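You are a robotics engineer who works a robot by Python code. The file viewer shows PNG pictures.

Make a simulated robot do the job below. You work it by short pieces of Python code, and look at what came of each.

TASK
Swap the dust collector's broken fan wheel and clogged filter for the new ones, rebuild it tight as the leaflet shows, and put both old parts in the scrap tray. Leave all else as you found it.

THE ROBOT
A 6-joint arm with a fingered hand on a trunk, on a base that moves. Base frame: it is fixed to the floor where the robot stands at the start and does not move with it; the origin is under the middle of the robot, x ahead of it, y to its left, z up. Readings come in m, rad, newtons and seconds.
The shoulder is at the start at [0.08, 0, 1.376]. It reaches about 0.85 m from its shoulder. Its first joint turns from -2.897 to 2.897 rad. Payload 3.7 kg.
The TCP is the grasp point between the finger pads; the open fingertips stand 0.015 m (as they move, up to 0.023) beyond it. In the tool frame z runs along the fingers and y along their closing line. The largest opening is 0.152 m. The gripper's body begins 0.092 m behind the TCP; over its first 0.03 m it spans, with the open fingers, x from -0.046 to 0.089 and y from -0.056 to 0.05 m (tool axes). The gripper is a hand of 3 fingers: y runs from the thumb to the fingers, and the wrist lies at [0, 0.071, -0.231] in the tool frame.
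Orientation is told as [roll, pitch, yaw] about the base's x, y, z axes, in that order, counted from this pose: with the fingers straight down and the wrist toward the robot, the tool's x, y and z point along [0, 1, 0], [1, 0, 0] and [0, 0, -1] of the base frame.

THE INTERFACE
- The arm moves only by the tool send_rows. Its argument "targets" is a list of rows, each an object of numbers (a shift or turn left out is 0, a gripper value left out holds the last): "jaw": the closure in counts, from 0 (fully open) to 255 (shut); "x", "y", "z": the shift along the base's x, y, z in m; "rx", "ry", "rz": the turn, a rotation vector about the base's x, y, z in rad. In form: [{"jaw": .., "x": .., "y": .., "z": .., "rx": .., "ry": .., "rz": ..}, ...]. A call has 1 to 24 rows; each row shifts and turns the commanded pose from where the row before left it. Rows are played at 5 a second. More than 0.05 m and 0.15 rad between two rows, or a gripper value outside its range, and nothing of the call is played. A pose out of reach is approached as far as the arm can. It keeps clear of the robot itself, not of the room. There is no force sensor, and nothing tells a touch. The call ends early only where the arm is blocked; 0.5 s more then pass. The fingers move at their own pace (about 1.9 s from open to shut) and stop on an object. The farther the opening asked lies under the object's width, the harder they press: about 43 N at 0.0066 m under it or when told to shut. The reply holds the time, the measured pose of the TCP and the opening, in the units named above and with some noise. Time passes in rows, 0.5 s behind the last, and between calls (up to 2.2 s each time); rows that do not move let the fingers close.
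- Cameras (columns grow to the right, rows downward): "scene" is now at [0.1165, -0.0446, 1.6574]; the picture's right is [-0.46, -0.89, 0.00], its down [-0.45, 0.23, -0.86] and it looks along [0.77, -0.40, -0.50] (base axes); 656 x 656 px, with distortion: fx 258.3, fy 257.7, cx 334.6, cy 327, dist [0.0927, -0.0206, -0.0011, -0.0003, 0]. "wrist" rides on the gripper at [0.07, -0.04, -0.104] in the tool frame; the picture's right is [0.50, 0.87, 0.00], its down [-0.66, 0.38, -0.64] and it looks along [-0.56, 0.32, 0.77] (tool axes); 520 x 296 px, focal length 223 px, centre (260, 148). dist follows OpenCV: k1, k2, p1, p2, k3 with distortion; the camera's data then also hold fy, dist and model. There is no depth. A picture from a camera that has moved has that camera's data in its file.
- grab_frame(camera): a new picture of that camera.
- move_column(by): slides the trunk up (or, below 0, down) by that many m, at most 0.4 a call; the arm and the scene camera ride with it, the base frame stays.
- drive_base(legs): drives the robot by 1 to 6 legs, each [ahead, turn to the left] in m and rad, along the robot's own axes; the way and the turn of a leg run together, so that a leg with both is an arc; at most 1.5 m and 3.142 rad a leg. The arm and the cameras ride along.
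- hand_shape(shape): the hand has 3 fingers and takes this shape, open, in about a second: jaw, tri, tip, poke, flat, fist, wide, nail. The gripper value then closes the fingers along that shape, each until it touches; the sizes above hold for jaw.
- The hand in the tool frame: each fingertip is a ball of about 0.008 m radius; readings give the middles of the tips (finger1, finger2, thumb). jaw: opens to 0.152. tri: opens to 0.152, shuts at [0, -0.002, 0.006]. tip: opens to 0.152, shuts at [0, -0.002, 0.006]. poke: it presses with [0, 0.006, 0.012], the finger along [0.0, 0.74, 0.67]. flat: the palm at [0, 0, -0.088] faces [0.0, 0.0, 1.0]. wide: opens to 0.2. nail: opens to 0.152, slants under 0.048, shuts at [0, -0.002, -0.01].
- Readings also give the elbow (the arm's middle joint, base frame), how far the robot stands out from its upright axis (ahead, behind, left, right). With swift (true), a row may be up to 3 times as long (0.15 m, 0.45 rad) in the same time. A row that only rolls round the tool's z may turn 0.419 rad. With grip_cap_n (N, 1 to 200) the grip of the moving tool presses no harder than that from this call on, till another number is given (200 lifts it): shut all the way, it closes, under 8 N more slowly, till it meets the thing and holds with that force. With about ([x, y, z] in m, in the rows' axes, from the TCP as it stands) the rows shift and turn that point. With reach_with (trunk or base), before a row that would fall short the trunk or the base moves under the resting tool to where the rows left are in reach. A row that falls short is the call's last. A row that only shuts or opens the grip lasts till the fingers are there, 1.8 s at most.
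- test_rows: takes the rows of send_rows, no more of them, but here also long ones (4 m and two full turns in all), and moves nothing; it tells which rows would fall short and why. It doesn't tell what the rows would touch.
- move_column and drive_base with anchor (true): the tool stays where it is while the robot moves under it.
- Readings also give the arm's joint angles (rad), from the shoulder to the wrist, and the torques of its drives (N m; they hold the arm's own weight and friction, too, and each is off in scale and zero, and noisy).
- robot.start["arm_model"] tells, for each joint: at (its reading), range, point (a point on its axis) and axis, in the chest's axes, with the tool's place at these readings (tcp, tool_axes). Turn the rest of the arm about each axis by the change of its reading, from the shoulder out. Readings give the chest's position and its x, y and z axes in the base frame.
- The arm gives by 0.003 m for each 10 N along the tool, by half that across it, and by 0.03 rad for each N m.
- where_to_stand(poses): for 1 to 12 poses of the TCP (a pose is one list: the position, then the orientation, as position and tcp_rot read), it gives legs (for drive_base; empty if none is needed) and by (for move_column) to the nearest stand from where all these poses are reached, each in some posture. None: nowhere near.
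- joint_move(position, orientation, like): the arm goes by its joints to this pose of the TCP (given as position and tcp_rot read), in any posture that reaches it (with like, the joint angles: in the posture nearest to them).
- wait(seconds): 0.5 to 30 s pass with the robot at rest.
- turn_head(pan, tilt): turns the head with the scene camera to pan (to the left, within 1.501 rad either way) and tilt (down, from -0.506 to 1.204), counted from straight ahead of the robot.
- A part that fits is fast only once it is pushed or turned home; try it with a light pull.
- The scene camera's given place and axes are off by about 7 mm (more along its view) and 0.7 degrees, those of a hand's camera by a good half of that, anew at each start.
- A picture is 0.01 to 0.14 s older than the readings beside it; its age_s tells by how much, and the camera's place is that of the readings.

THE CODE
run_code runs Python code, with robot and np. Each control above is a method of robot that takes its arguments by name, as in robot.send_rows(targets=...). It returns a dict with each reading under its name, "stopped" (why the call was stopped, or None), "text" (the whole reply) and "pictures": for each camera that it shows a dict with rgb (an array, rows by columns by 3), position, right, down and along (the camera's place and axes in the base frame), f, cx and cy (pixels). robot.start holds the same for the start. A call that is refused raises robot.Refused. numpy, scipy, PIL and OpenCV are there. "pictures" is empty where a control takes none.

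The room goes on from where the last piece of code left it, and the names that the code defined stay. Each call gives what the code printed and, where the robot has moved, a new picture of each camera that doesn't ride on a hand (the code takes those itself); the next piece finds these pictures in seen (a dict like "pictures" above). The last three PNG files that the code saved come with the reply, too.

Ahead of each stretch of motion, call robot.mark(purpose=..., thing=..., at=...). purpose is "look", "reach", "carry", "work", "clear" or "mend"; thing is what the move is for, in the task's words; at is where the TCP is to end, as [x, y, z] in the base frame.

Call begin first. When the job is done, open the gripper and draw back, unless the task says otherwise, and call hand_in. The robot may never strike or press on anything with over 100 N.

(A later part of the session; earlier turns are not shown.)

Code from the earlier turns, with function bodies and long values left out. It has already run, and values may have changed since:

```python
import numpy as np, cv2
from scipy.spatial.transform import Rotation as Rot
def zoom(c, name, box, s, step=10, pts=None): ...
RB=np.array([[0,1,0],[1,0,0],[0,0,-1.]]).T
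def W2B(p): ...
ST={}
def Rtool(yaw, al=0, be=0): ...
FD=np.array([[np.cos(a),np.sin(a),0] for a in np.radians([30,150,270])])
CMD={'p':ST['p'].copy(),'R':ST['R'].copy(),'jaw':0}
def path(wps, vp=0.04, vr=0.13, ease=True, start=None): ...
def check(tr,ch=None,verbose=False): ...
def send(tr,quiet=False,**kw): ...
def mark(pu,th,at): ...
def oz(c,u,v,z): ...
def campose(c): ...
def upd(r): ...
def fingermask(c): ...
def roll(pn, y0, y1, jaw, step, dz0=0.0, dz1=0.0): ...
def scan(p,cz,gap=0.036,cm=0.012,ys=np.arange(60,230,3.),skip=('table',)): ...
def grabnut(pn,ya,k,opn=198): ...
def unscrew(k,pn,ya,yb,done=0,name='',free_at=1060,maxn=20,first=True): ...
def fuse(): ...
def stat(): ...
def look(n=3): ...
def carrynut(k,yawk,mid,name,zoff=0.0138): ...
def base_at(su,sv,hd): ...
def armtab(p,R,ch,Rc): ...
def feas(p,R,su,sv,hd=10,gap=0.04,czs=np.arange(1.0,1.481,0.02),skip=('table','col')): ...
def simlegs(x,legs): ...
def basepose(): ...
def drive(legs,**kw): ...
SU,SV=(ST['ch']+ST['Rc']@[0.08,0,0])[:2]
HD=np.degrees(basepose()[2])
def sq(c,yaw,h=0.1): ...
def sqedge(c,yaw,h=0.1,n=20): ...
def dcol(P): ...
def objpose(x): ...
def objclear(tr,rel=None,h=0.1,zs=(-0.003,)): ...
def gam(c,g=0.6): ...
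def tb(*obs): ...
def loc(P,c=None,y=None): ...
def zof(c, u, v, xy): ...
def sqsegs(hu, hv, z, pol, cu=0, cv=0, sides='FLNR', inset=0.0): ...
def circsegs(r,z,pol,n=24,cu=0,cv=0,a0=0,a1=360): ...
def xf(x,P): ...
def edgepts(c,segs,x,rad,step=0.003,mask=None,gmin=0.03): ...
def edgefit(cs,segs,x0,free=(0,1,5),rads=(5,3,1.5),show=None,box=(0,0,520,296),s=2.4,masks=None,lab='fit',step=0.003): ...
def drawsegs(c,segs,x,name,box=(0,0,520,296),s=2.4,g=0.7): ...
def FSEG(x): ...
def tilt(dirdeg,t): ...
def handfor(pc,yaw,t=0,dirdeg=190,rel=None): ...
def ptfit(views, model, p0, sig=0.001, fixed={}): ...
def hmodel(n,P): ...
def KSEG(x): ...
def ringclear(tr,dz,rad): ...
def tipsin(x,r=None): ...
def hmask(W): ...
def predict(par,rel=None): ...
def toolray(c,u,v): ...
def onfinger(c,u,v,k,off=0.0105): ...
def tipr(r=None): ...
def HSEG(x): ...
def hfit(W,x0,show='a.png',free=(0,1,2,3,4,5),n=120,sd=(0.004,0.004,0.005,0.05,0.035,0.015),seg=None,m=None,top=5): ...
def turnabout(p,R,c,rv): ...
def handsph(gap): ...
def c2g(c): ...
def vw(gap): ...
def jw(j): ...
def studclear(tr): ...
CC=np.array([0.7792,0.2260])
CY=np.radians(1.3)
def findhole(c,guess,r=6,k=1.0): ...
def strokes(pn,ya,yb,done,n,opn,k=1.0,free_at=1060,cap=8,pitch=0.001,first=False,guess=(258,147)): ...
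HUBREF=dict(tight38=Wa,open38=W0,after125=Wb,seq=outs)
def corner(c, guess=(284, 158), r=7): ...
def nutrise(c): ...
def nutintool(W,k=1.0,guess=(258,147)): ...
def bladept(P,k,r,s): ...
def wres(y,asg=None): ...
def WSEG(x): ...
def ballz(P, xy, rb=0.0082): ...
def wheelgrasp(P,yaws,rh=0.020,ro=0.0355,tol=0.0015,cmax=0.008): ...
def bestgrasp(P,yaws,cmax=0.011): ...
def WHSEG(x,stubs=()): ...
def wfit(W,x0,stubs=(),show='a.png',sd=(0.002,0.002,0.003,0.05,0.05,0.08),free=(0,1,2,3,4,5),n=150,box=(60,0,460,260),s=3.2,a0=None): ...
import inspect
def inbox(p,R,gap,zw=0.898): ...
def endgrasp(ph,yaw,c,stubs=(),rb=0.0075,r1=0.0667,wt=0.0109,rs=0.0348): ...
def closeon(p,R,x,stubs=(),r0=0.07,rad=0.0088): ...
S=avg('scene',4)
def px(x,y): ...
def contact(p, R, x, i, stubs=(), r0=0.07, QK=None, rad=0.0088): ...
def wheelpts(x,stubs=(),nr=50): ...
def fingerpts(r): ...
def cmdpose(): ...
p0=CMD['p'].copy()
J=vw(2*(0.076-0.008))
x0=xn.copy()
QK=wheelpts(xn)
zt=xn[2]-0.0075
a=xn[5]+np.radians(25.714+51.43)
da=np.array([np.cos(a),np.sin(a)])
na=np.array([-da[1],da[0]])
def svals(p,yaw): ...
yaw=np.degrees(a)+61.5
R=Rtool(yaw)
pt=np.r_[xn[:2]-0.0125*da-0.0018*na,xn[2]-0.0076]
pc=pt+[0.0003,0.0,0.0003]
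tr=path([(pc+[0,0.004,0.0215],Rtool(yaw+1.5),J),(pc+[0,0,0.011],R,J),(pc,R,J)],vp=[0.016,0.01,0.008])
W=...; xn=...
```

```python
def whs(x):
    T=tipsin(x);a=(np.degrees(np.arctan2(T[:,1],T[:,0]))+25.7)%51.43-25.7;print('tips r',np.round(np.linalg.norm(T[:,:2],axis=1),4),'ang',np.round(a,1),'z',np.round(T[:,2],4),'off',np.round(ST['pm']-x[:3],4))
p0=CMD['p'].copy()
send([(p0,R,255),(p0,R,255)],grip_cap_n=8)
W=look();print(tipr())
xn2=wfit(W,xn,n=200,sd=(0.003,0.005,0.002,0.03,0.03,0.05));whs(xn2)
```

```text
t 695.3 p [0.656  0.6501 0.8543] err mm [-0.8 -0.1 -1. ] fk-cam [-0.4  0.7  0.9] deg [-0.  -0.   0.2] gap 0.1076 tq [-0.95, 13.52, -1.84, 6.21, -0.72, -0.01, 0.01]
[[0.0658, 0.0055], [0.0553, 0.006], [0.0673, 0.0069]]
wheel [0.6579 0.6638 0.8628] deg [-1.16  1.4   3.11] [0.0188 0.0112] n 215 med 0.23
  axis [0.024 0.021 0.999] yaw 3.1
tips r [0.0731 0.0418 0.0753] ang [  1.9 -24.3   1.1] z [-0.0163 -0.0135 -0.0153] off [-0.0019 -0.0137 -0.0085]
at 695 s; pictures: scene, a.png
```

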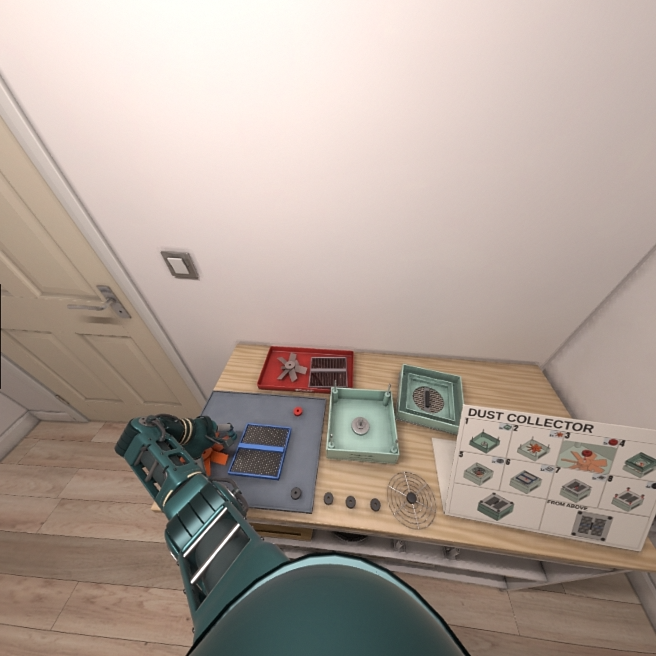

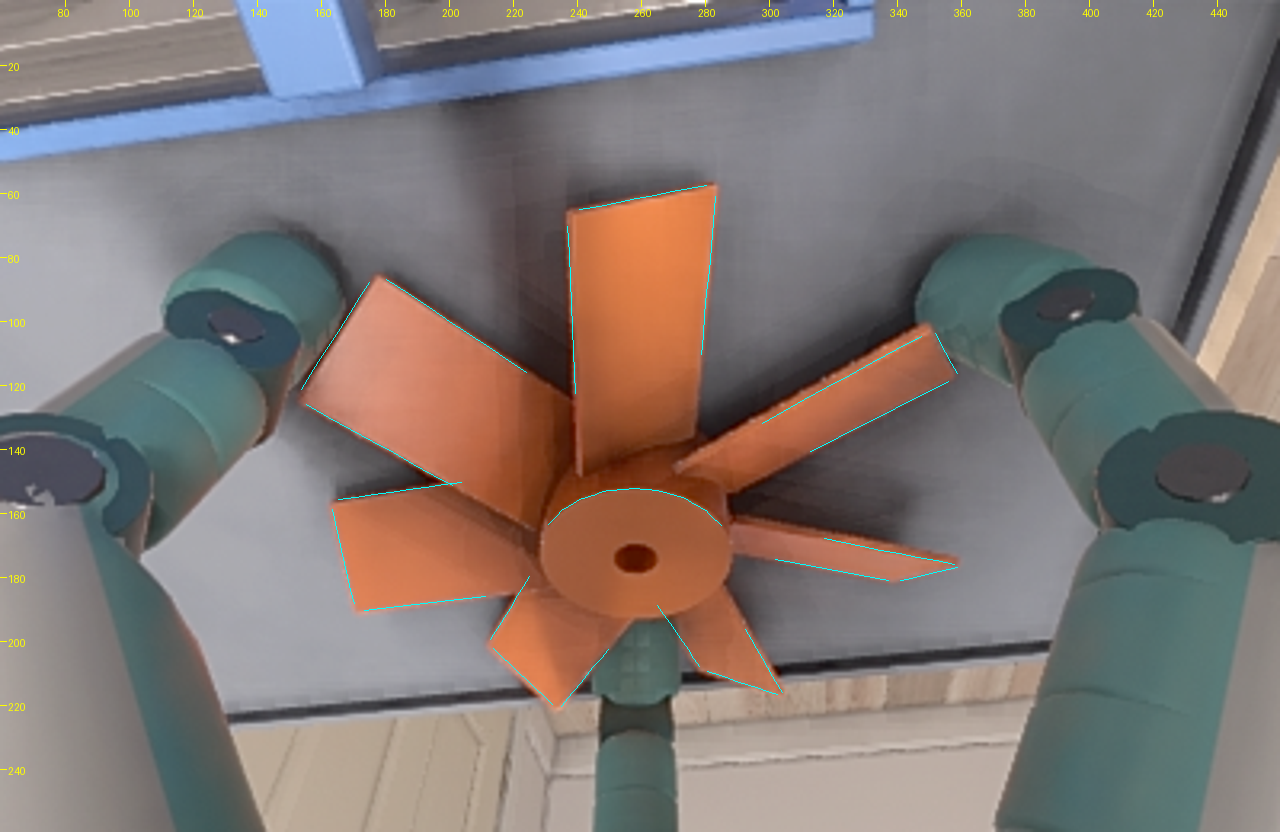

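```python
mark('carry','new fan wheel',[0.778,0.21,0.87])
send([(p0+[0,0,z],R,255) for z in (0.002,0.006,0.012,0.018,0.022)],grip_cap_n=8)
W=look();print(tipr());x0=xn2.copy();x0[2]+=0.021
xn3=wfit(W,x0,n=100,sd=(0.002,0.002,0.002,0.04,0.04,0.04),show=None);whs(xn3)
upd(robot.wait(seconds=1.0));W=look();print(tipr())
xn4=wfit(W,xn3,n=100,sd=(0.002,0.002,0.002,0.04,0.04,0.04));whs(xn4)
```

```text
t 696.8 p [0.656  0.6503 0.8757] err mm [-0.8  0.1 -1.6] fk-cam [-1.3 -0.9 -0.9] deg [-0.1  0.   0.3] gap 0.1032 tq [-1.28, 14.53, -1.76, 5.78, -0.72, 0.05, 0.03]
[[0.0673, 0.0062], [0.0482, 0.0074], [0.0675, 0.0057]]
wheel [0.6574 0.6608 0.8826] deg [-1.86  3.34  1.27] [0.0188 0.0112] n 214 med 0.21
  axis [0.058 0.033 0.998] yaw 1.2
tips r [0.072  0.0382 0.0738] ang [  1.4 -24.6   5.1] z [-0.0179 -0.0129 -0.0114] off [-0.0014 -0.0105 -0.007 ]
[[0.0562, 0.0062], [0.0487, 0.0056], [0.0615, 0.0065]]
wheel [0.6577 0.6648 0.8864] deg [-4.97  9.81 -1.43] [0.0188 0.0112] n 213 med 0.24
  axis [0.171 0.084 0.982] yaw -1.9
tips r [0.0597 0.0363 0.0711] ang [  9.6 -24.9   6.7] z [-0.0284 -0.012  -0.013 ] off [-0.0013 -0.0141 -0.0105]
at 698 s; pictures: scene, a.png
```

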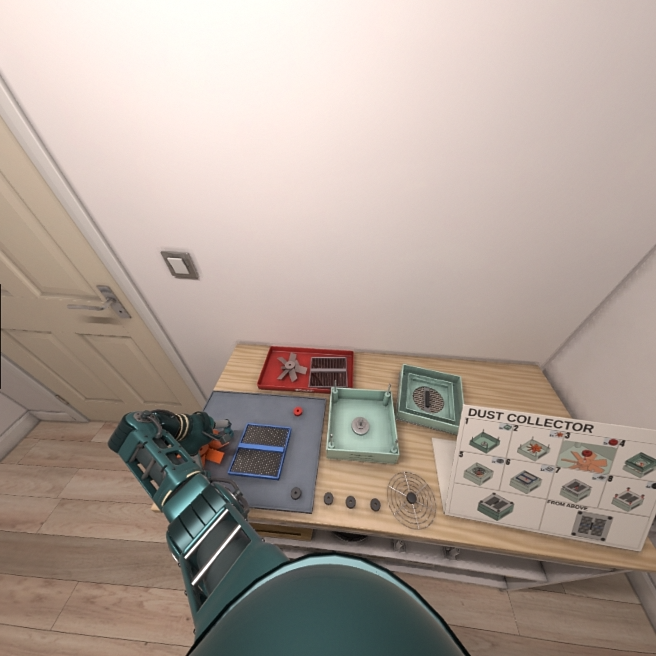

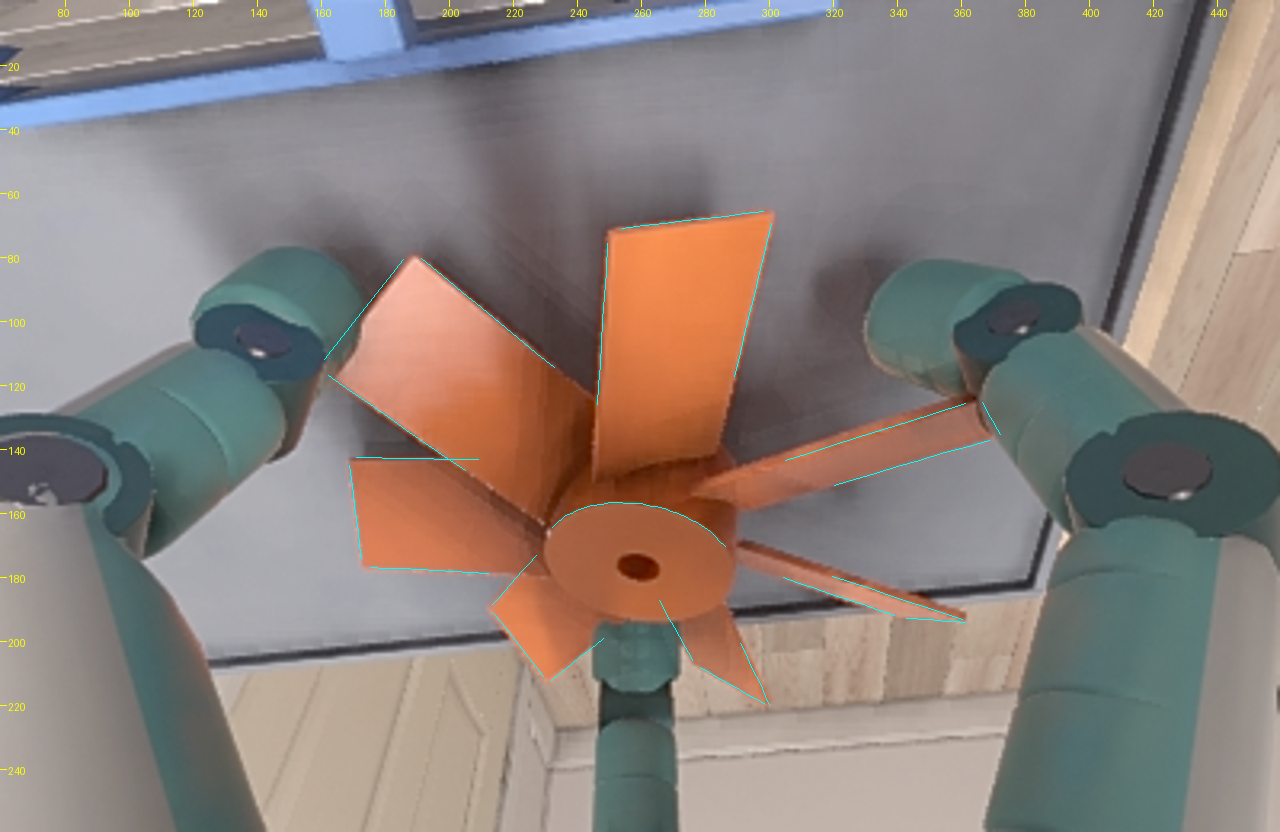

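```python
p0=CMD['p'].copy()
send([(p0,R,255)],grip_cap_n=2)
W=look();print(tipr())
xn5=wfit(W,xn4,n=200,sd=(0.003,0.003,0.003,0.06,0.06,0.08),show=None);whs(xn5)
upd(robot.wait(seconds=1.0));W=look();print(tipr(),ST['r']['t'])
xn6=wfit(W,xn5,n=200,sd=(0.003,0.003,0.003,0.06,0.06,0.08));whs(xn6)
```

```text
t 698.5 p [0.656  0.6503 0.8754] err mm [-0.8  0.  -1.9] fk-cam [-1.4 -1.3 -1.5] deg [-0.1  0.   0.3] gap 0.0971 tq [-1.07, 13.66, -1.73, 6.02, -0.77, 0.08, 0.04]
[[0.0598, 0.0067], [0.0487, 0.0056], [0.0626, 0.0055]]
wheel [0.6571 0.664  0.8861] deg [-4.82  9.24 -1.65] [0.0188 0.0112] n 226 med 0.24
  axis [0.162 0.081 0.983] yaw -2.1
tips r [0.0629 0.0366 0.0721] ang [  8.6 -24.8   6.7] z [-0.0291 -0.0123 -0.0126] off [-0.0011 -0.0138 -0.0107]
[[0.0598, 0.0067], [0.0505, 0.0062], [0.0626, 0.0055]] 699.5
wheel [0.6571 0.6644 0.8858] deg [-4.2   9.   -1.57] [0.0188 0.0112] n 225 med 0.25
  axis [0.157 0.071 0.985] yaw -1.9
tips r [0.0633 0.0379 0.0724] ang [  8.9 -24.5   6.3] z [-0.0282 -0.0129 -0.0119] off [-0.0011 -0.0141 -0.0104]
at 700 s; pictures: scene, a.png
```

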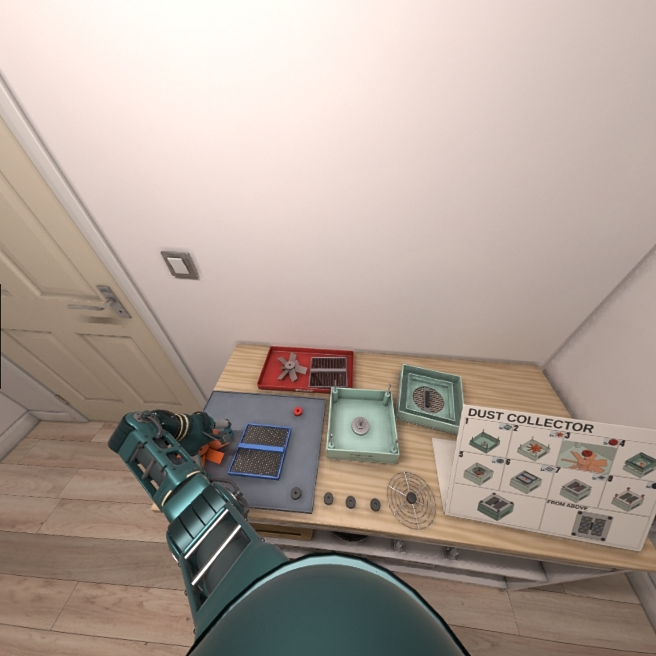

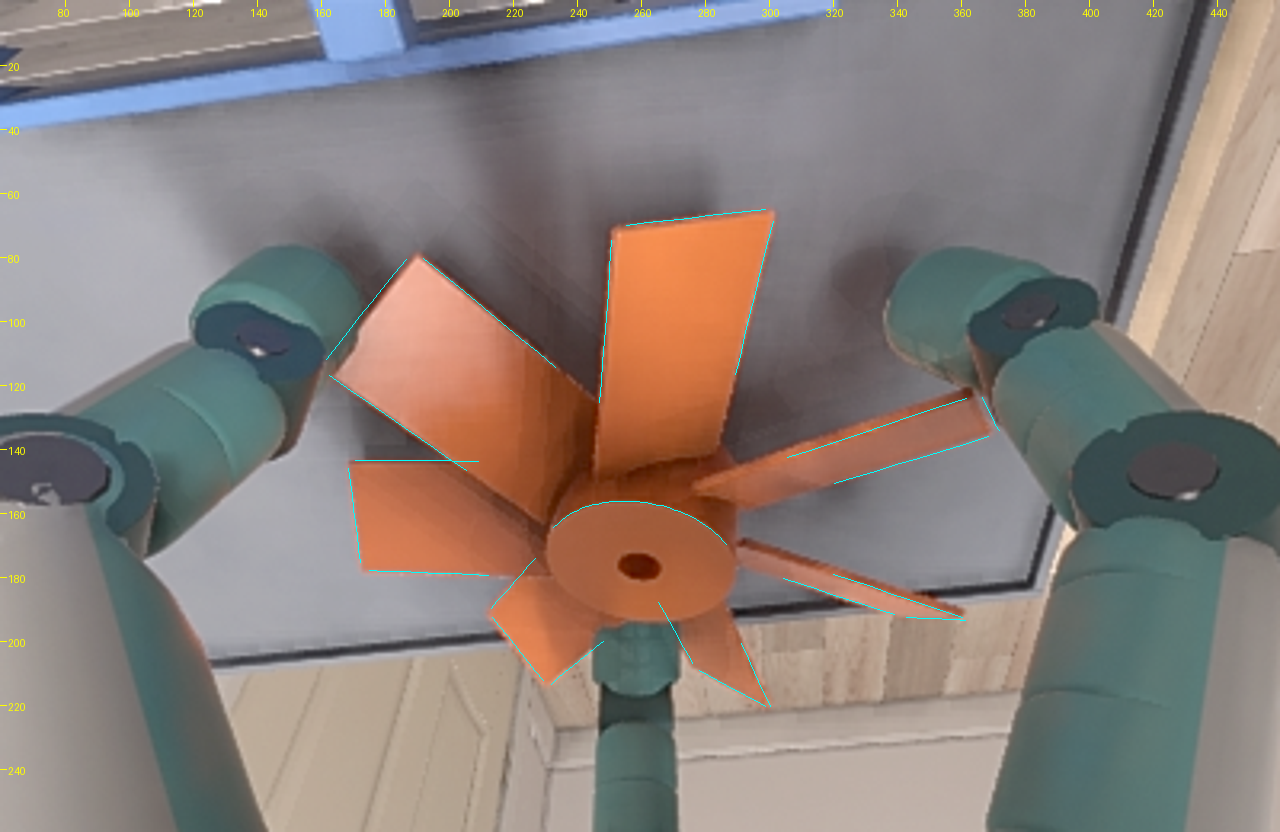

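```python
REL=(ST['R'].T@(xn6[:3]-ST['pm']),ST['R'].T@Rot.from_rotvec(xn6[3:6]).as_matrix());print(REL[0])
SH=np.array([0.7797,0.2232])
for wy in (-10,0,5,10,15,20):
    p,Rh=handfor(np.r_[SH,0.880],wy)
    print(wy,np.round(p,4),[round(inbox(p,Rh,g),4) for g in (0.11,0.13,0.14,0.15)],feas(p,Rh,SU,SV,HD,gap=0.13),feas(p+[0,0,0.12],Rh,SU,SV,HD,gap=0.13))
    Q,K=wheelpts(np.r_[SH,0.8765,0,0,np.radians(wy),0.0188,0.0112])
for ro in (0.072,0.076,0.08):
    p,Rh=handfor(np.r_[SH,0.880],10);Q,K=wheelpts(np.r_[SH,0.8765,0,0,np.radians(10),0.0188,0.0112]);m=[]
    for z in np.arange(0,0.04,0.003):
        m.append([np.linalg.norm((((fingerpts(ro)[:,:1]*d+fingerpts(ro)[:,1:]*[0,0,1])@Rh.T+p+[0,0,z]))[:,None]-Q[None],axis=2).min()-0.008 for d in FD])
    print(ro,np.round(np.min(m,0),4))
```

```text
[-0.01168833  0.00795041 -0.01042194]
-10 [0.7784 0.2099 0.8686] [np.float64(0.0116), np.float64(0.0095), np.float64(0.0064), np.float64(0.0032)] 1.26-1.48 1.26-1.48
0 [0.7807 0.2099 0.8686] [np.float64(0.0175), np.float64(0.0155), np.float64(0.0126), np.float64(0.0077)] 1.26-1.48 1.26-1.48
5 [0.7819 0.21   0.8686] [np.float64(0.0209), np.float64(0.0153), np.float64(0.0124), np.float64(0.0092)] 1.26-1.48 1.24-1.48
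10 [0.783  0.2103 0.8686] [np.float64(0.0193), np.float64(0.017), np.float64(0.0144), np.float64(0.0105)] 1.26-1.48 1.24-1.48
15 [0.7842 0.2106 0.8686] [np.float64(0.0193), np.float64(0.0146), np.float64(0.0107), np.float64(0.0062)] 1.26-1.48 1.24-1.48
20 [0.7852 0.211  0.8686] [np.float64(0.0165), np.float64(0.0111), np.float64(0.0073), np.float64(0.0026)] 1.26-1.26 1.24-1.38
0.072 [0.0003 0.0085 0.0062]
0.076 [0.0042 0.0099 0.01  ]
0.08 [0.0082 0.0113 0.0137]
at 700 s; pictures: none, as the robot has not moved
```

```python
WY=9
def hw(pc,wy=WY):
    p,Rh=handfor(pc,wy);return (p,Rh,255)
pfin=hw(np.r_[SH,0.88])[0];mark('carry','new fan wheel',pfin)
p0=CMD['p'].copy()
w1=handfor([0.664,0.645,0.925],0,t=6,dirdeg=24)
tr=path([(w1[0],w1[1],255),hw([0.715,0.50,0.985],4),hw([0.765,0.32,1.008],8),hw(np.r_[SH+[0,0.008],1.002]),hw(np.r_[SH,0.975])],vp=[0.022,0.035,0.035,0.03,0.018])
bad=check(tr);studclear(tr)
m=9
for p,Rh,j in tr:
    x=np.r_[p+Rh@REL[0],Rot.from_matrix(Rh@REL[1]).as_rotvec(),0.0188,0.0112];Q,K=wheelpts(x,nr=8)
    for s in sq(CC,np.degrees(CY),0.087): m=min(m,np.hypot(np.linalg.norm(Q[:,:2]-s[:2],axis=1),np.maximum(0,Q[:,2]-0.955)).min()-0.004)
print('wheel-stud',m,min(inbox(p,Rh,0.115) for p,Rh,j in tr))
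if not bad and m>0.015:
    send(tr,grip_cap_n=2);W=look();print(tipr())
    xa=wfit(W,predict([0.0188,0.0112]),n=100,sd=(0.002,0.002,0.002,0.04,0.04,0.04),box=(0,0,520,296),s=2.4);whs(xa)
```

```text
rows 18 bad [] d 0.376..0.557 maxdq 0.16 {'armleaf': (0.198, 17), 'handleaf': (0.095, 17), 'wall': (0.273, 15), 'table': (0.038, 0), 'col': (0.088, 17), 'armcol': (0.202, 14), 'tN': (0.139, 17), 'tF': (0.29, 17), 'tR': (0.139, 17), 'tL': (0.197, 0), 'hous': (0.123, 17)}
studs/walls (0.052, 11)
wheel-stud 0.031864033266939026 0.01723365362383178
t 703.6 p [0.7823 0.211  0.9627] err mm [-0.5  0.8 -0.9] fk-cam [-0.5 -0.5 -0. ] deg [-0.3 -0.2 -0.1] gap 0.0982 tq [-1.44, 8.96, -1.31, 6.5, -0.21, 0.91, 0.07]
[[0.0598, 0.0067], [0.0505, 0.0062], [0.0626, 0.0055]]
wheel [0.7792 0.2245 0.9736] deg [ 0.33 -0.62  8.55] [0.0188 0.0112] n 221 med 0.24
  axis [-0.01  -0.007  1.   ] yaw 8.5
tips r [0.064  0.0373 0.0726] ang [  9.5 -24.    6.2] z [-0.027  -0.013  -0.0115] off [ 0.0031 -0.0135 -0.011 ]
at 704 s; pictures: scene, a.png
```

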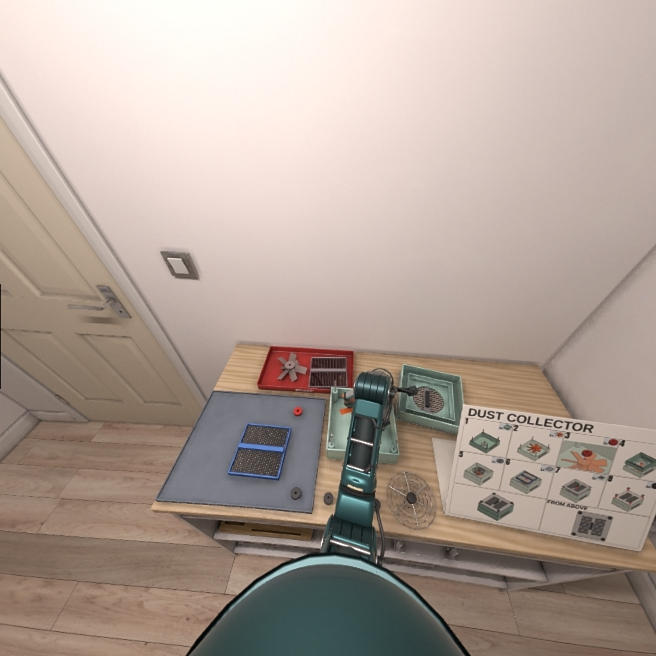

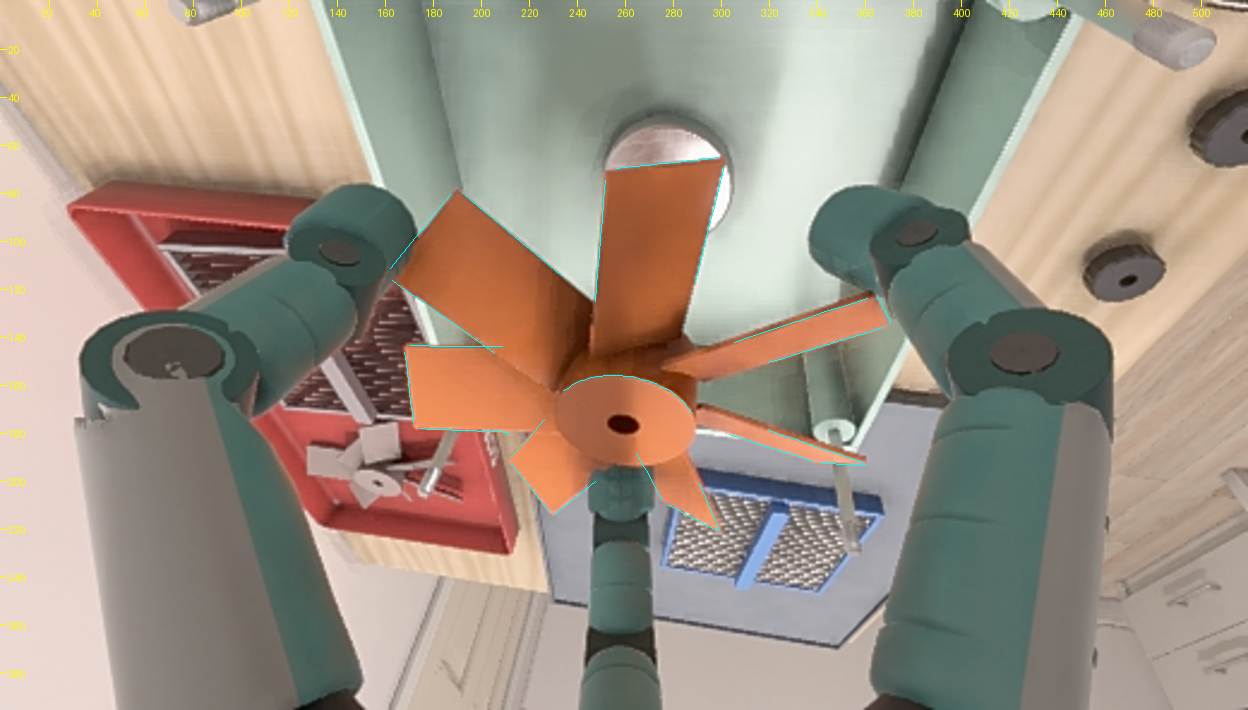

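```python
print(type(KSEG));
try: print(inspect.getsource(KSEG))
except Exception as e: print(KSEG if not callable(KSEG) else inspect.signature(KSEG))
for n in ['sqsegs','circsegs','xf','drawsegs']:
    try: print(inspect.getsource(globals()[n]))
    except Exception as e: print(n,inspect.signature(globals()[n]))
print({k:type(v) for k,v in HUBREF.items()})
zoom(gam(HUBREF['open38']),'a.png',(0,0,520,296),2.4,20)
zoom(gam(W),'b.png',(220,20,340,120),9,10)
```

```text
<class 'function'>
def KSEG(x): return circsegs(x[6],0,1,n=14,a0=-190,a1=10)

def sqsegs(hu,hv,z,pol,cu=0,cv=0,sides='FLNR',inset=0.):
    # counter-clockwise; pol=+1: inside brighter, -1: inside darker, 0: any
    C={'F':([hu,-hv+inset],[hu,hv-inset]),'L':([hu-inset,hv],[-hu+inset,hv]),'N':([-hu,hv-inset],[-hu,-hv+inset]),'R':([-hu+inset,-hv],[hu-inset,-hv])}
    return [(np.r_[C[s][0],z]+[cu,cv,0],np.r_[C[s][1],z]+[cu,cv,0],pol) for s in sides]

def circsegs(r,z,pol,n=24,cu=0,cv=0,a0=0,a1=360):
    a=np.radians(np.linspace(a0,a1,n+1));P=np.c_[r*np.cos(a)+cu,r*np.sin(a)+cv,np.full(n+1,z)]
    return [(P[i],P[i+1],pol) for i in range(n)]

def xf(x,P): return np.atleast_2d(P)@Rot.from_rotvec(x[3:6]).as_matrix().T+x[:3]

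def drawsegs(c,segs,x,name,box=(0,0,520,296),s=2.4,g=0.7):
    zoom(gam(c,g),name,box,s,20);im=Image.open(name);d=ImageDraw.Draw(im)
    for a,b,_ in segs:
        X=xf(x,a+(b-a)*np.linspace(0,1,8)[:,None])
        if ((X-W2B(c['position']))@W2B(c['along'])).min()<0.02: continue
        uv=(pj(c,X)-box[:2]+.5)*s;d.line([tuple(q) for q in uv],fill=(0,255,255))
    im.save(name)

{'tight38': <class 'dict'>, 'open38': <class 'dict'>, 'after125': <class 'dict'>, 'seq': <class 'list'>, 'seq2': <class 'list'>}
at 704 s; pictures: a.png, b.png
```

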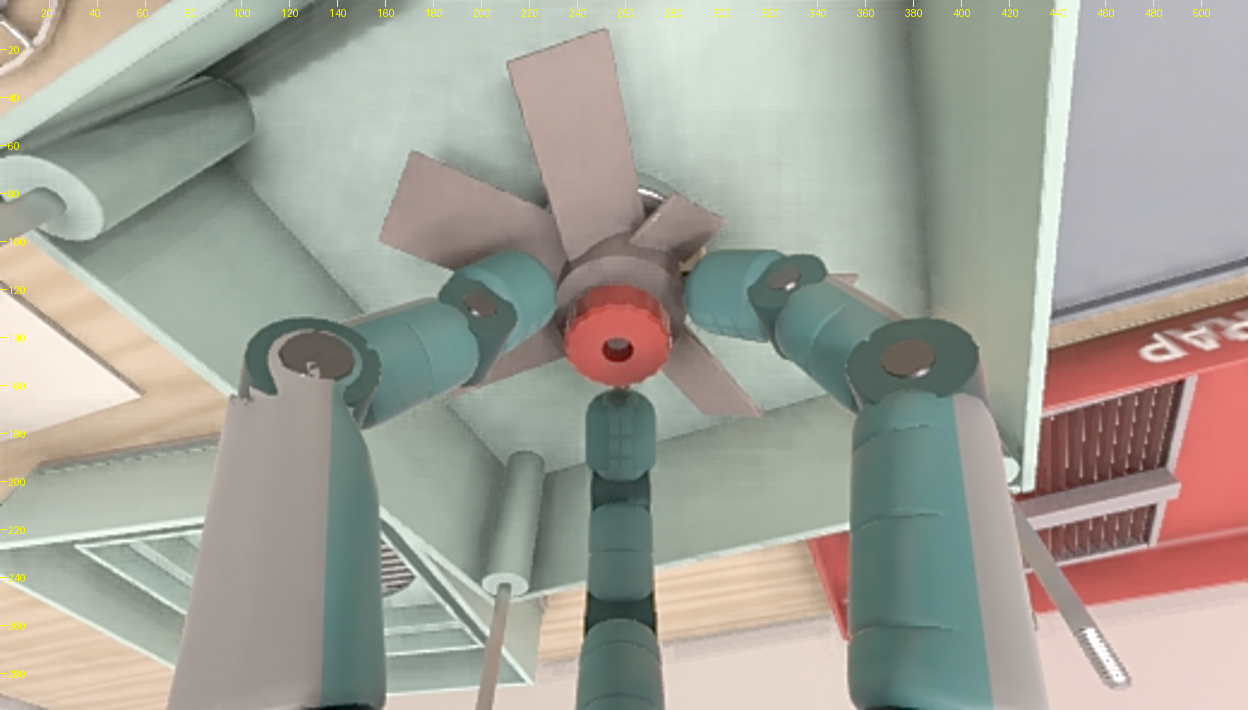

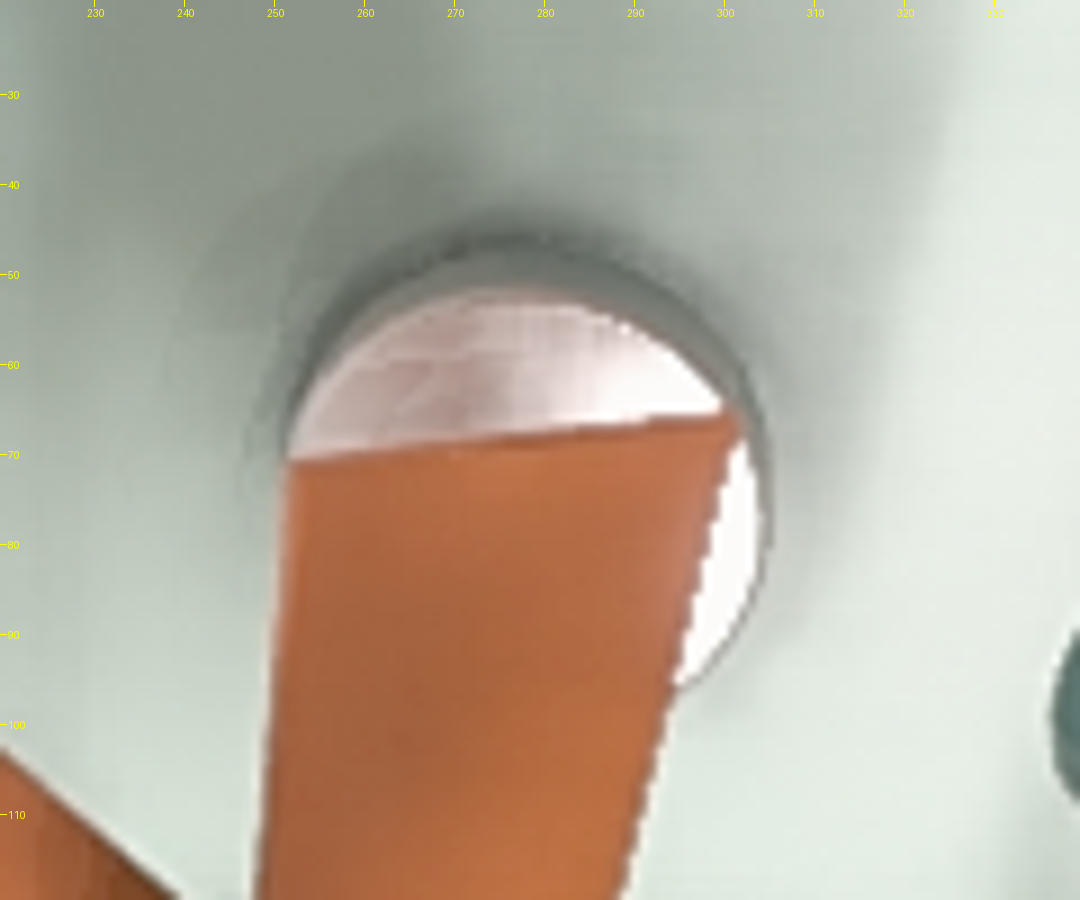

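```python
def LSEG(c):
    cp=W2B(c['position'])
    def seg(x):
        S=sqsegs(0.1,0.1,0,0,inset=0.004)+sqsegs(0.096,0.096,0,-1,inset=0.022)
        cl=(cp-x[:3])@Rot.from_rotvec(x[3:6]).as_matrix()
        for su in (-1,1):
            for sv in (-1,1):
                s=np.array([su*0.087,sv*0.087,0]);d=(s-cl)[:2];d/=np.linalg.norm(d);n=np.array([-d[1],d[0],0])*x[6]
                S+=[(s+n+[0,0,0.012],s+n+[0,0,0.05],0),(s-n+[0,0,0.012],s-n+[0,0,0.05],0)]
        return S
    return seg
def omask(c):
    im=c['rgb'].astype(int);m=(im[...,0]-im[...,2]>70)&(im[...,1]-im[...,2]>15)&(im[...,0]-im[...,1]>55)
    return cv2.dilate(m.astype(np.uint8),np.ones((7,7)))>0
def lfit(c,x0,free=(0,1,2,3,4,5),show=None,extra=None):
    m=hmask(c)|omask(c)
    if extra is not None: m|=extra
    return hfit(c,x0,show=show,free=free,n=60,sd=(0.002,0.002,0.002,0.005,0.005,0.01),seg=LSEG(c),m=m)
xl0=np.r_[0.7795,0.2235,0.898,0,0,np.radians(1.4),0.0037]
xl=lfit(W,xl0,show='a.png');xl4=lfit(W,xl0,free=(0,1,2,5))
print('boss',[np.round(oz(W,*q,0.846),4) for q in ((252,69.5),(262,56),(276,51.5),(290,55.5),(303.5,77),(296,95))])
for c in (HUBREF['after125'],HUBREF['seq'][2],HUBREF['seq2'][-2]):
    print('--');y=lfit(c,xl0+[0.001,0.001,0,0,0,0,0],show='b.png')
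    uv=findhole(c,(259,147),6,1.33);print(uv,oz(c,*uv,0.891),np.round(np.degrees(Rot.from_matrix(campose(c)[1]@RB.T).as_rotvec())))
```

```text
fit [0.7793 0.2243 0.8977] deg [ 0.06 -0.05  1.73] [0.0037] n 161 med 0.24
fit [0.7793 0.2242 0.8977] deg [0.   0.   1.73] [0.0037] n 161 med 0.24
boss [array([0.8061, 0.2175, 0.846 ]), array([0.7964, 0.2028, 0.846 ]), array([0.7833, 0.1974, 0.846 ]), array([0.7698, 0.1999, 0.846 ]), array([0.7537, 0.2201, 0.846 ]), array([0.7581, 0.2413, 0.846 ])]
--
fit [0.7822 0.229  0.8962] deg [ 0.21 -0.05  1.54] [0.0037] n 202 med 0.22
(np.float64(259.5), np.float64(149.75)) [0.78092275 0.22579797 0.891     ] [ -0.   0. 163.]
--
fit [0.781  0.2239 0.8983] deg [ 0.32 -0.    1.45] [0.0037] n 218 med 0.04
(np.float64(258.5), np.float64(148.5)) [0.7809574  0.22617077 0.891     ] [  0.   0. 163.]
--
fit [0.7804 0.2243 0.8981] deg [ 0.26 -0.02  1.52] [0.0037] n 222 med 0.23
(np.float64(256.75), np.float64(147.5)) [0.78001759 0.22891859 0.891     ] [  0.   0. 163.]
at 704 s; pictures: a.png, b.png
```

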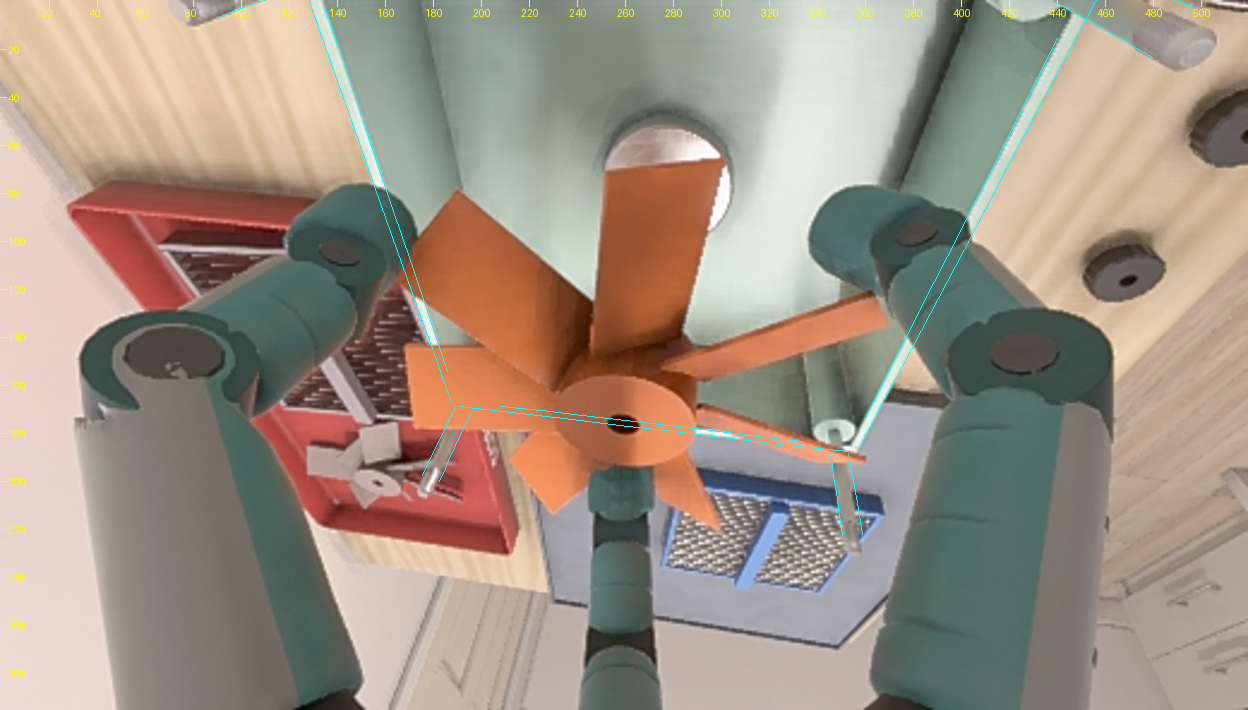

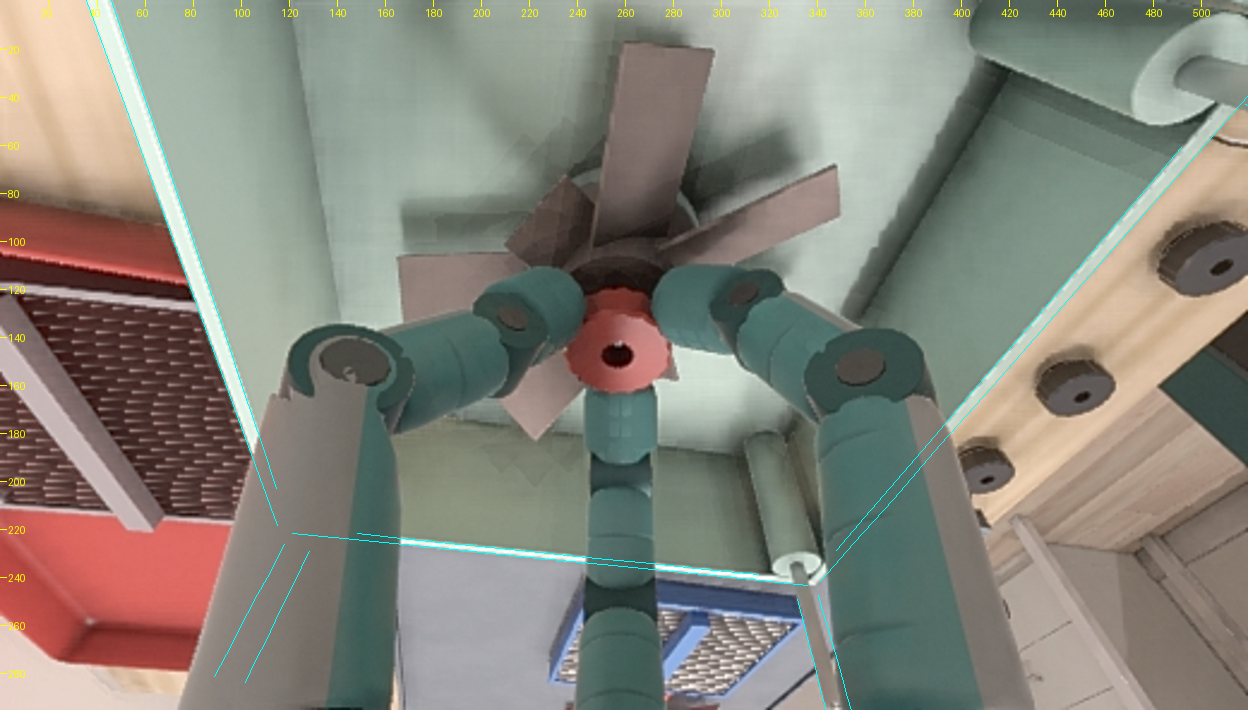

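```python
xl0[6]=0.003
xl=lfit(W,xl0,free=(0,1,2,3,4,5));xl=edgefit(W,LSEG(W),xl,free=(0,1,2,3,4,5,6),rads=(2,1.5,1),masks=[hmask(W)|omask(W)],show='a.png')
xl0[6]=xl[6]
for c in [HUBREF['seq'][2],HUBREF['seq'][-1],HUBREF['seq2'][0],HUBREF['seq2'][-2],HUBREF['open38']]:
    print('--');y=lfit(c,xl0+[0.001,0.001,0,0,0,0,0])
    best=None
    import io,contextlib
    for ph in np.radians(np.arange(-180,180,8)):
        x0=np.r_[y[:2],0.8765,0,0,ph,0.0188,0.0112];n=len(edgepts(c,WHSEG(x0,(1,4)),x0,3,0.004,fingermask(c),gmin=0.15))
        if best is None or n>best[0]: best=(n,x0)
    z=wfit(c,best[1],stubs=(1,4),n=60,free=(0,1,2,5),show=None);print('  wheel-housing',np.round((z[:3]-y[:3])@Rot.from_rotvec(y[3:6]).as_matrix(),4))
```

```text
fit [0.7794 0.2249 0.8977] deg [0.   0.02 1.66] [0.003] n 165 med 0.24
fit [0.7794 0.225  0.8978] deg [0.05 0.01 1.65] [0.0029] n 166 med 0.25
--
fit [0.7811 0.2247 0.8981] deg [0.15 0.01 1.32] [0.0029] n 226 med 0.22
wheel [0.7811 0.225  0.8774] deg [  0.     0.   -36.07] [0.0188 0.0112] n 95 med 0.28
  axis [ 0. -0.  1.] yaw -36.1
  wheel-housing [-0.      0.0002 -0.0207]
--
fit [0.7811 0.2254 0.8977] deg [0.16 0.1  1.34] [0.0029] n 228 med 0.24
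wheel [0.781  0.2257 0.8769] deg [  0.     0.   -36.06] [0.0188 0.0112] n 98 med 0.23
  axis [ 0. -0.  1.] yaw -36.1
  wheel-housing [-0.      0.0003 -0.0208]
--
fit [0.7799 0.2257 0.8977] deg [0.15 0.07 1.57] [0.0029] n 217 med 0.20
wheel [0.7798 0.226  0.877 ] deg [  0.     0.   -35.87] [0.0188 0.0112] n 95 med 0.18
  axis [ 0. -0.  1.] yaw -35.9
  wheel-housing [-0.      0.0002 -0.0207]
--
fit [0.7806 0.2251 0.8979] deg [0.13 0.02 1.42] [0.0029] n 230 med 0.22
wheel [0.7806 0.2254 0.877 ] deg [  0.     0.   -36.09] [0.0188 0.0112] n 96 med 0.25
  axis [ 0. -0.  1.] yaw -36.1
  wheel-housing [-0.      0.0003 -0.0209]
--
fit [0.78   0.2259 0.8981] deg [ 0.26 -0.06  1.57] [0.0029] n 275 med 0.26
wheel [0.7791 0.2272 0.8774] deg [   0.      0.   -139.11] [0.0188 0.0112] n 111 med 0.23
  axis [ 0. -0.  1.] yaw -139.1
  wheel-housing [-0.0009  0.0012 -0.0207]
at 704 s; pictures: a.png
```

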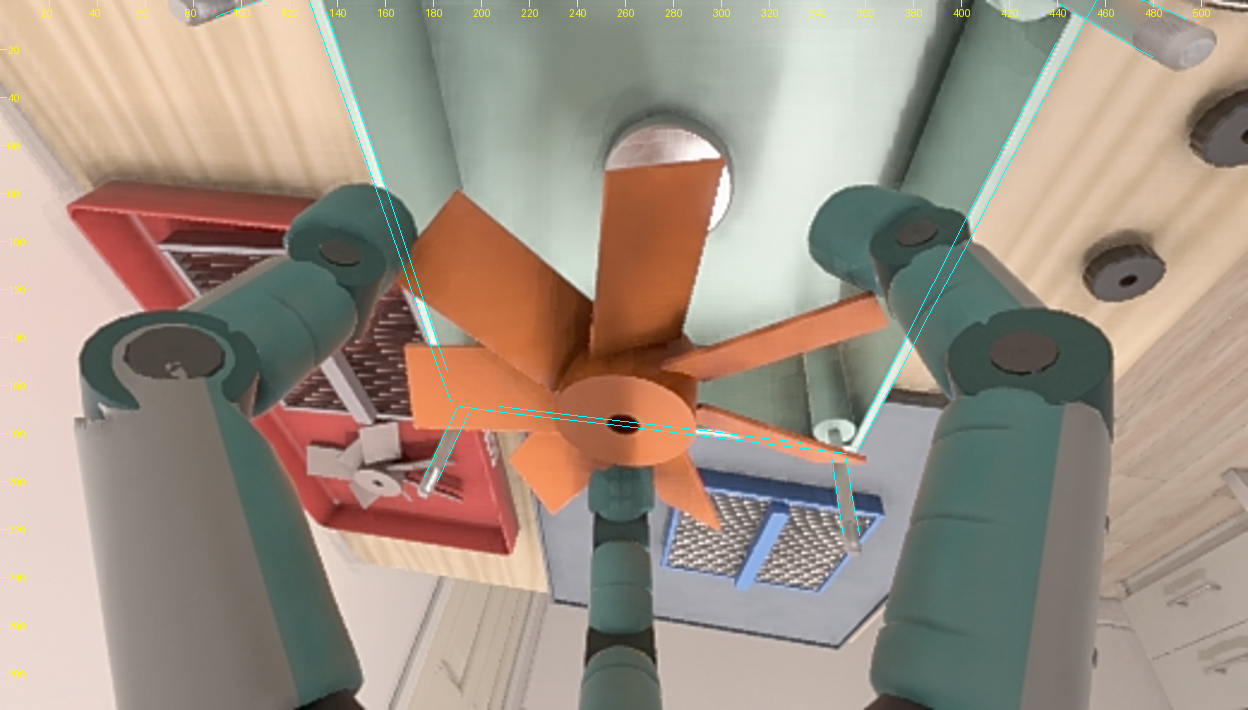

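```python
def wrel(show='a.png'):
    global W,xa,xl
    W=look();xl=lfit(W,xl);xa=wfit(W,predict([0.0188,0.0112]),n=80,sd=(0.0015,0.0015,0.002,0.03,0.03,0.03),box=(0,0,520,296),s=2.4,show=show);whs(xa)
    Rl=Rot.from_rotvec(xl[3:6]).as_matrix();top=(xa[:3]-xl[:3])@Rl;bot=(xf(xa,[0,0,-0.0222])[0]-xl[:3])@Rl
    print('top rel',np.round(top*1e3,2),'bottom rel',np.round(bot*1e3,2));return top,bot
REL=(ST['R'].T@(xa[:3]-ST['pm']),ST['R'].T@Rot.from_rotvec(xa[3:6]).as_matrix())
p0=CMD['p'].copy();R0=CMD['R'].copy()
p1,R1=turnabout(p0,R0,p0+R0@REL[0],np.radians([-0.35,0.55,0]))
pe=p1+[0.0002,0.0008,0.9145-xa[2]]
tr=path([(pe,R1,255)],vp=0.016)
if not check(tr):
    send(tr,grip_cap_n=2);print(tipr());top,bot=wrel()
```

```text
rows 5 bad [] d 0.408..0.437 maxdq 0.05 {'armleaf': (0.184, 4), 'handleaf': (0.094, 1), 'wall': (0.272, 2), 'table': (0.054, 4), 'col': (0.029, 4), 'armcol': (0.183, 4), 'tN': (0.106, 4), 'tF': (0.272, 4), 'tR': (0.105, 4), 'tL': (0.358, 4), 'hous': (0.093, 4)}
t 705.0 p [0.7827 0.2114 0.9033] err mm [-0.2  0.5 -1.2] fk-cam [-1.2 -0.6 -1. ] deg [ 0.  -0.1 -0.1] gap 0.0982 tq [-1.69, 8.62, -1.52, 6.9, -0.28, 0.78, 0.06]
[[0.0598, 0.0067], [0.0505, 0.0062], [0.0626, 0.0055]]
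fit [0.781  0.2249 0.8965] deg [0.67 0.32 2.33] [0.0029] n 269 med 0.24
wheel [0.7798 0.2251 0.9141] deg [0.36 0.02 8.56] [0.0188 0.0112] n 220 med 0.22
  axis [ 0.001 -0.006  1.   ] yaw 8.6
tips r [0.0641 0.0372 0.0727] ang [  9.6 -23.9   6.1] z [-0.0268 -0.0129 -0.0113] off [ 0.0029 -0.0136 -0.0108]
top rel [-1.22  0.41 17.63] bottom rel [-1.12  0.29 -4.57]
at 705 s; pictures: scene, a.png
```

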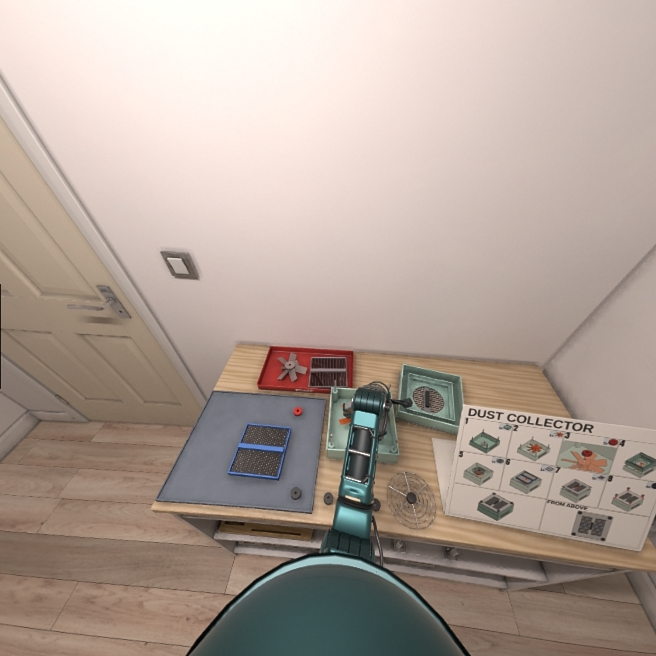

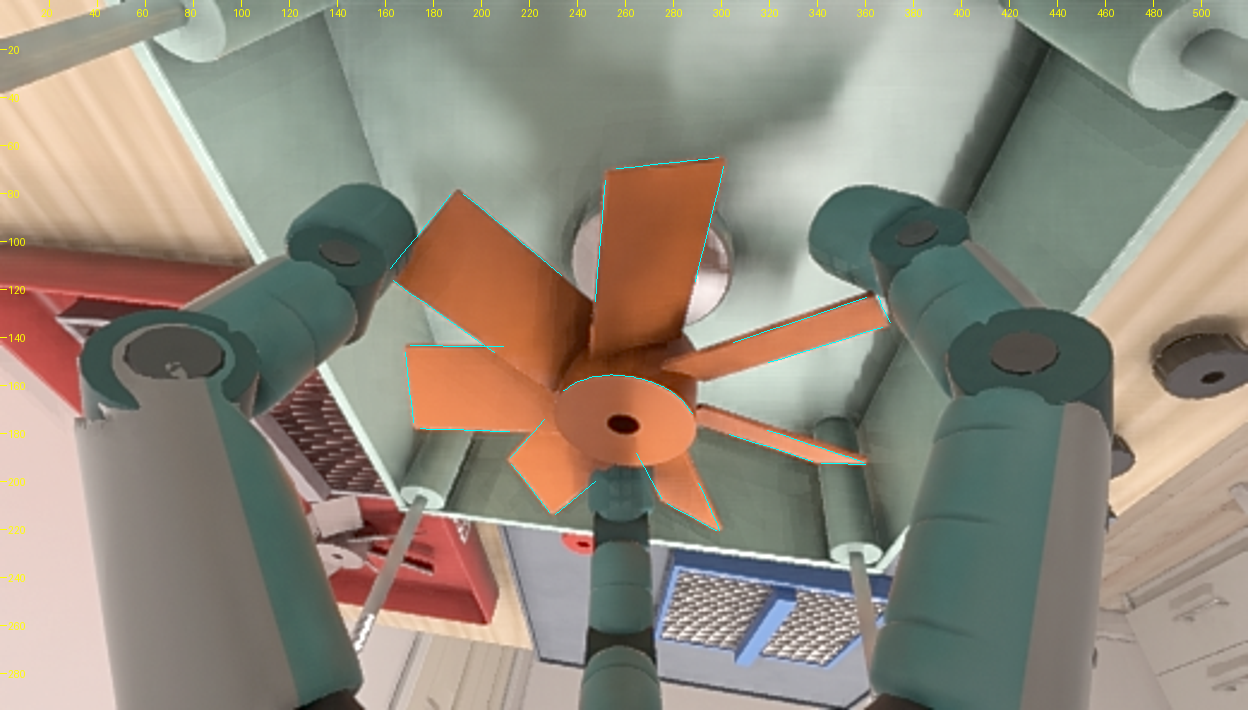

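```python
def lfit2(c,x0,show=None,n=14):
    m=hmask(c)|omask(c);seg=LSEG(c);B=[];rs=np.random.RandomState(2)
    for i in range(n):
        y=np.array(x0,float);y[:6]+=rs.randn(6)*[0.0008,0.0008,0.0008,0.002,0.002,0.003]*(i>0)
        with contextlib.redirect_stdout(io.StringIO()):
            y=edgefit(c,seg,y,free=(0,1,2,5),rads=(2.5,1.5),masks=[m],step=0.005);y=edgefit(c,seg,y,free=(0,1,2,3,4,5),rads=(1.5,1),masks=[m],step=0.005)
        B.append((len(edgepts(c,seg(y),y,1.0,0.002,m,gmin=0.1)),i,y))
    B.sort(key=lambda t:-t[0]);print([(b[0],np.round(b[2][:3],4).tolist()) for b in B[:4]])
    return edgefit(c,seg,B[0][2],free=(0,1,2,3,4,5),rads=(1,),masks=[m],show=show,step=0.002)
xl=lfit2(W,np.r_[0.7796,0.2248,0.8978,0,0,np.radians(1.6),0.0029],show='a.png')
Rl=Rot.from_rotvec(xl[3:6]).as_matrix();print((xf(xa,[0,0,-0.0222])[0]-xl[:3])@Rl*1e3)
```

```text
[(383, [0.7792, 0.2249, 0.8977]), (382, [0.7792, 0.2249, 0.8977]), (381, [0.7792, 0.2249, 0.8977]), (381, [0.7792, 0.2249, 0.8977])]
fit [0.7792 0.2249 0.8977] deg [-0.03  0.04  1.56] [0.0029] n 417 med 0.22
[ 0.64199538  0.29238188 -5.77683011]
at 705 s; pictures: a.png
```

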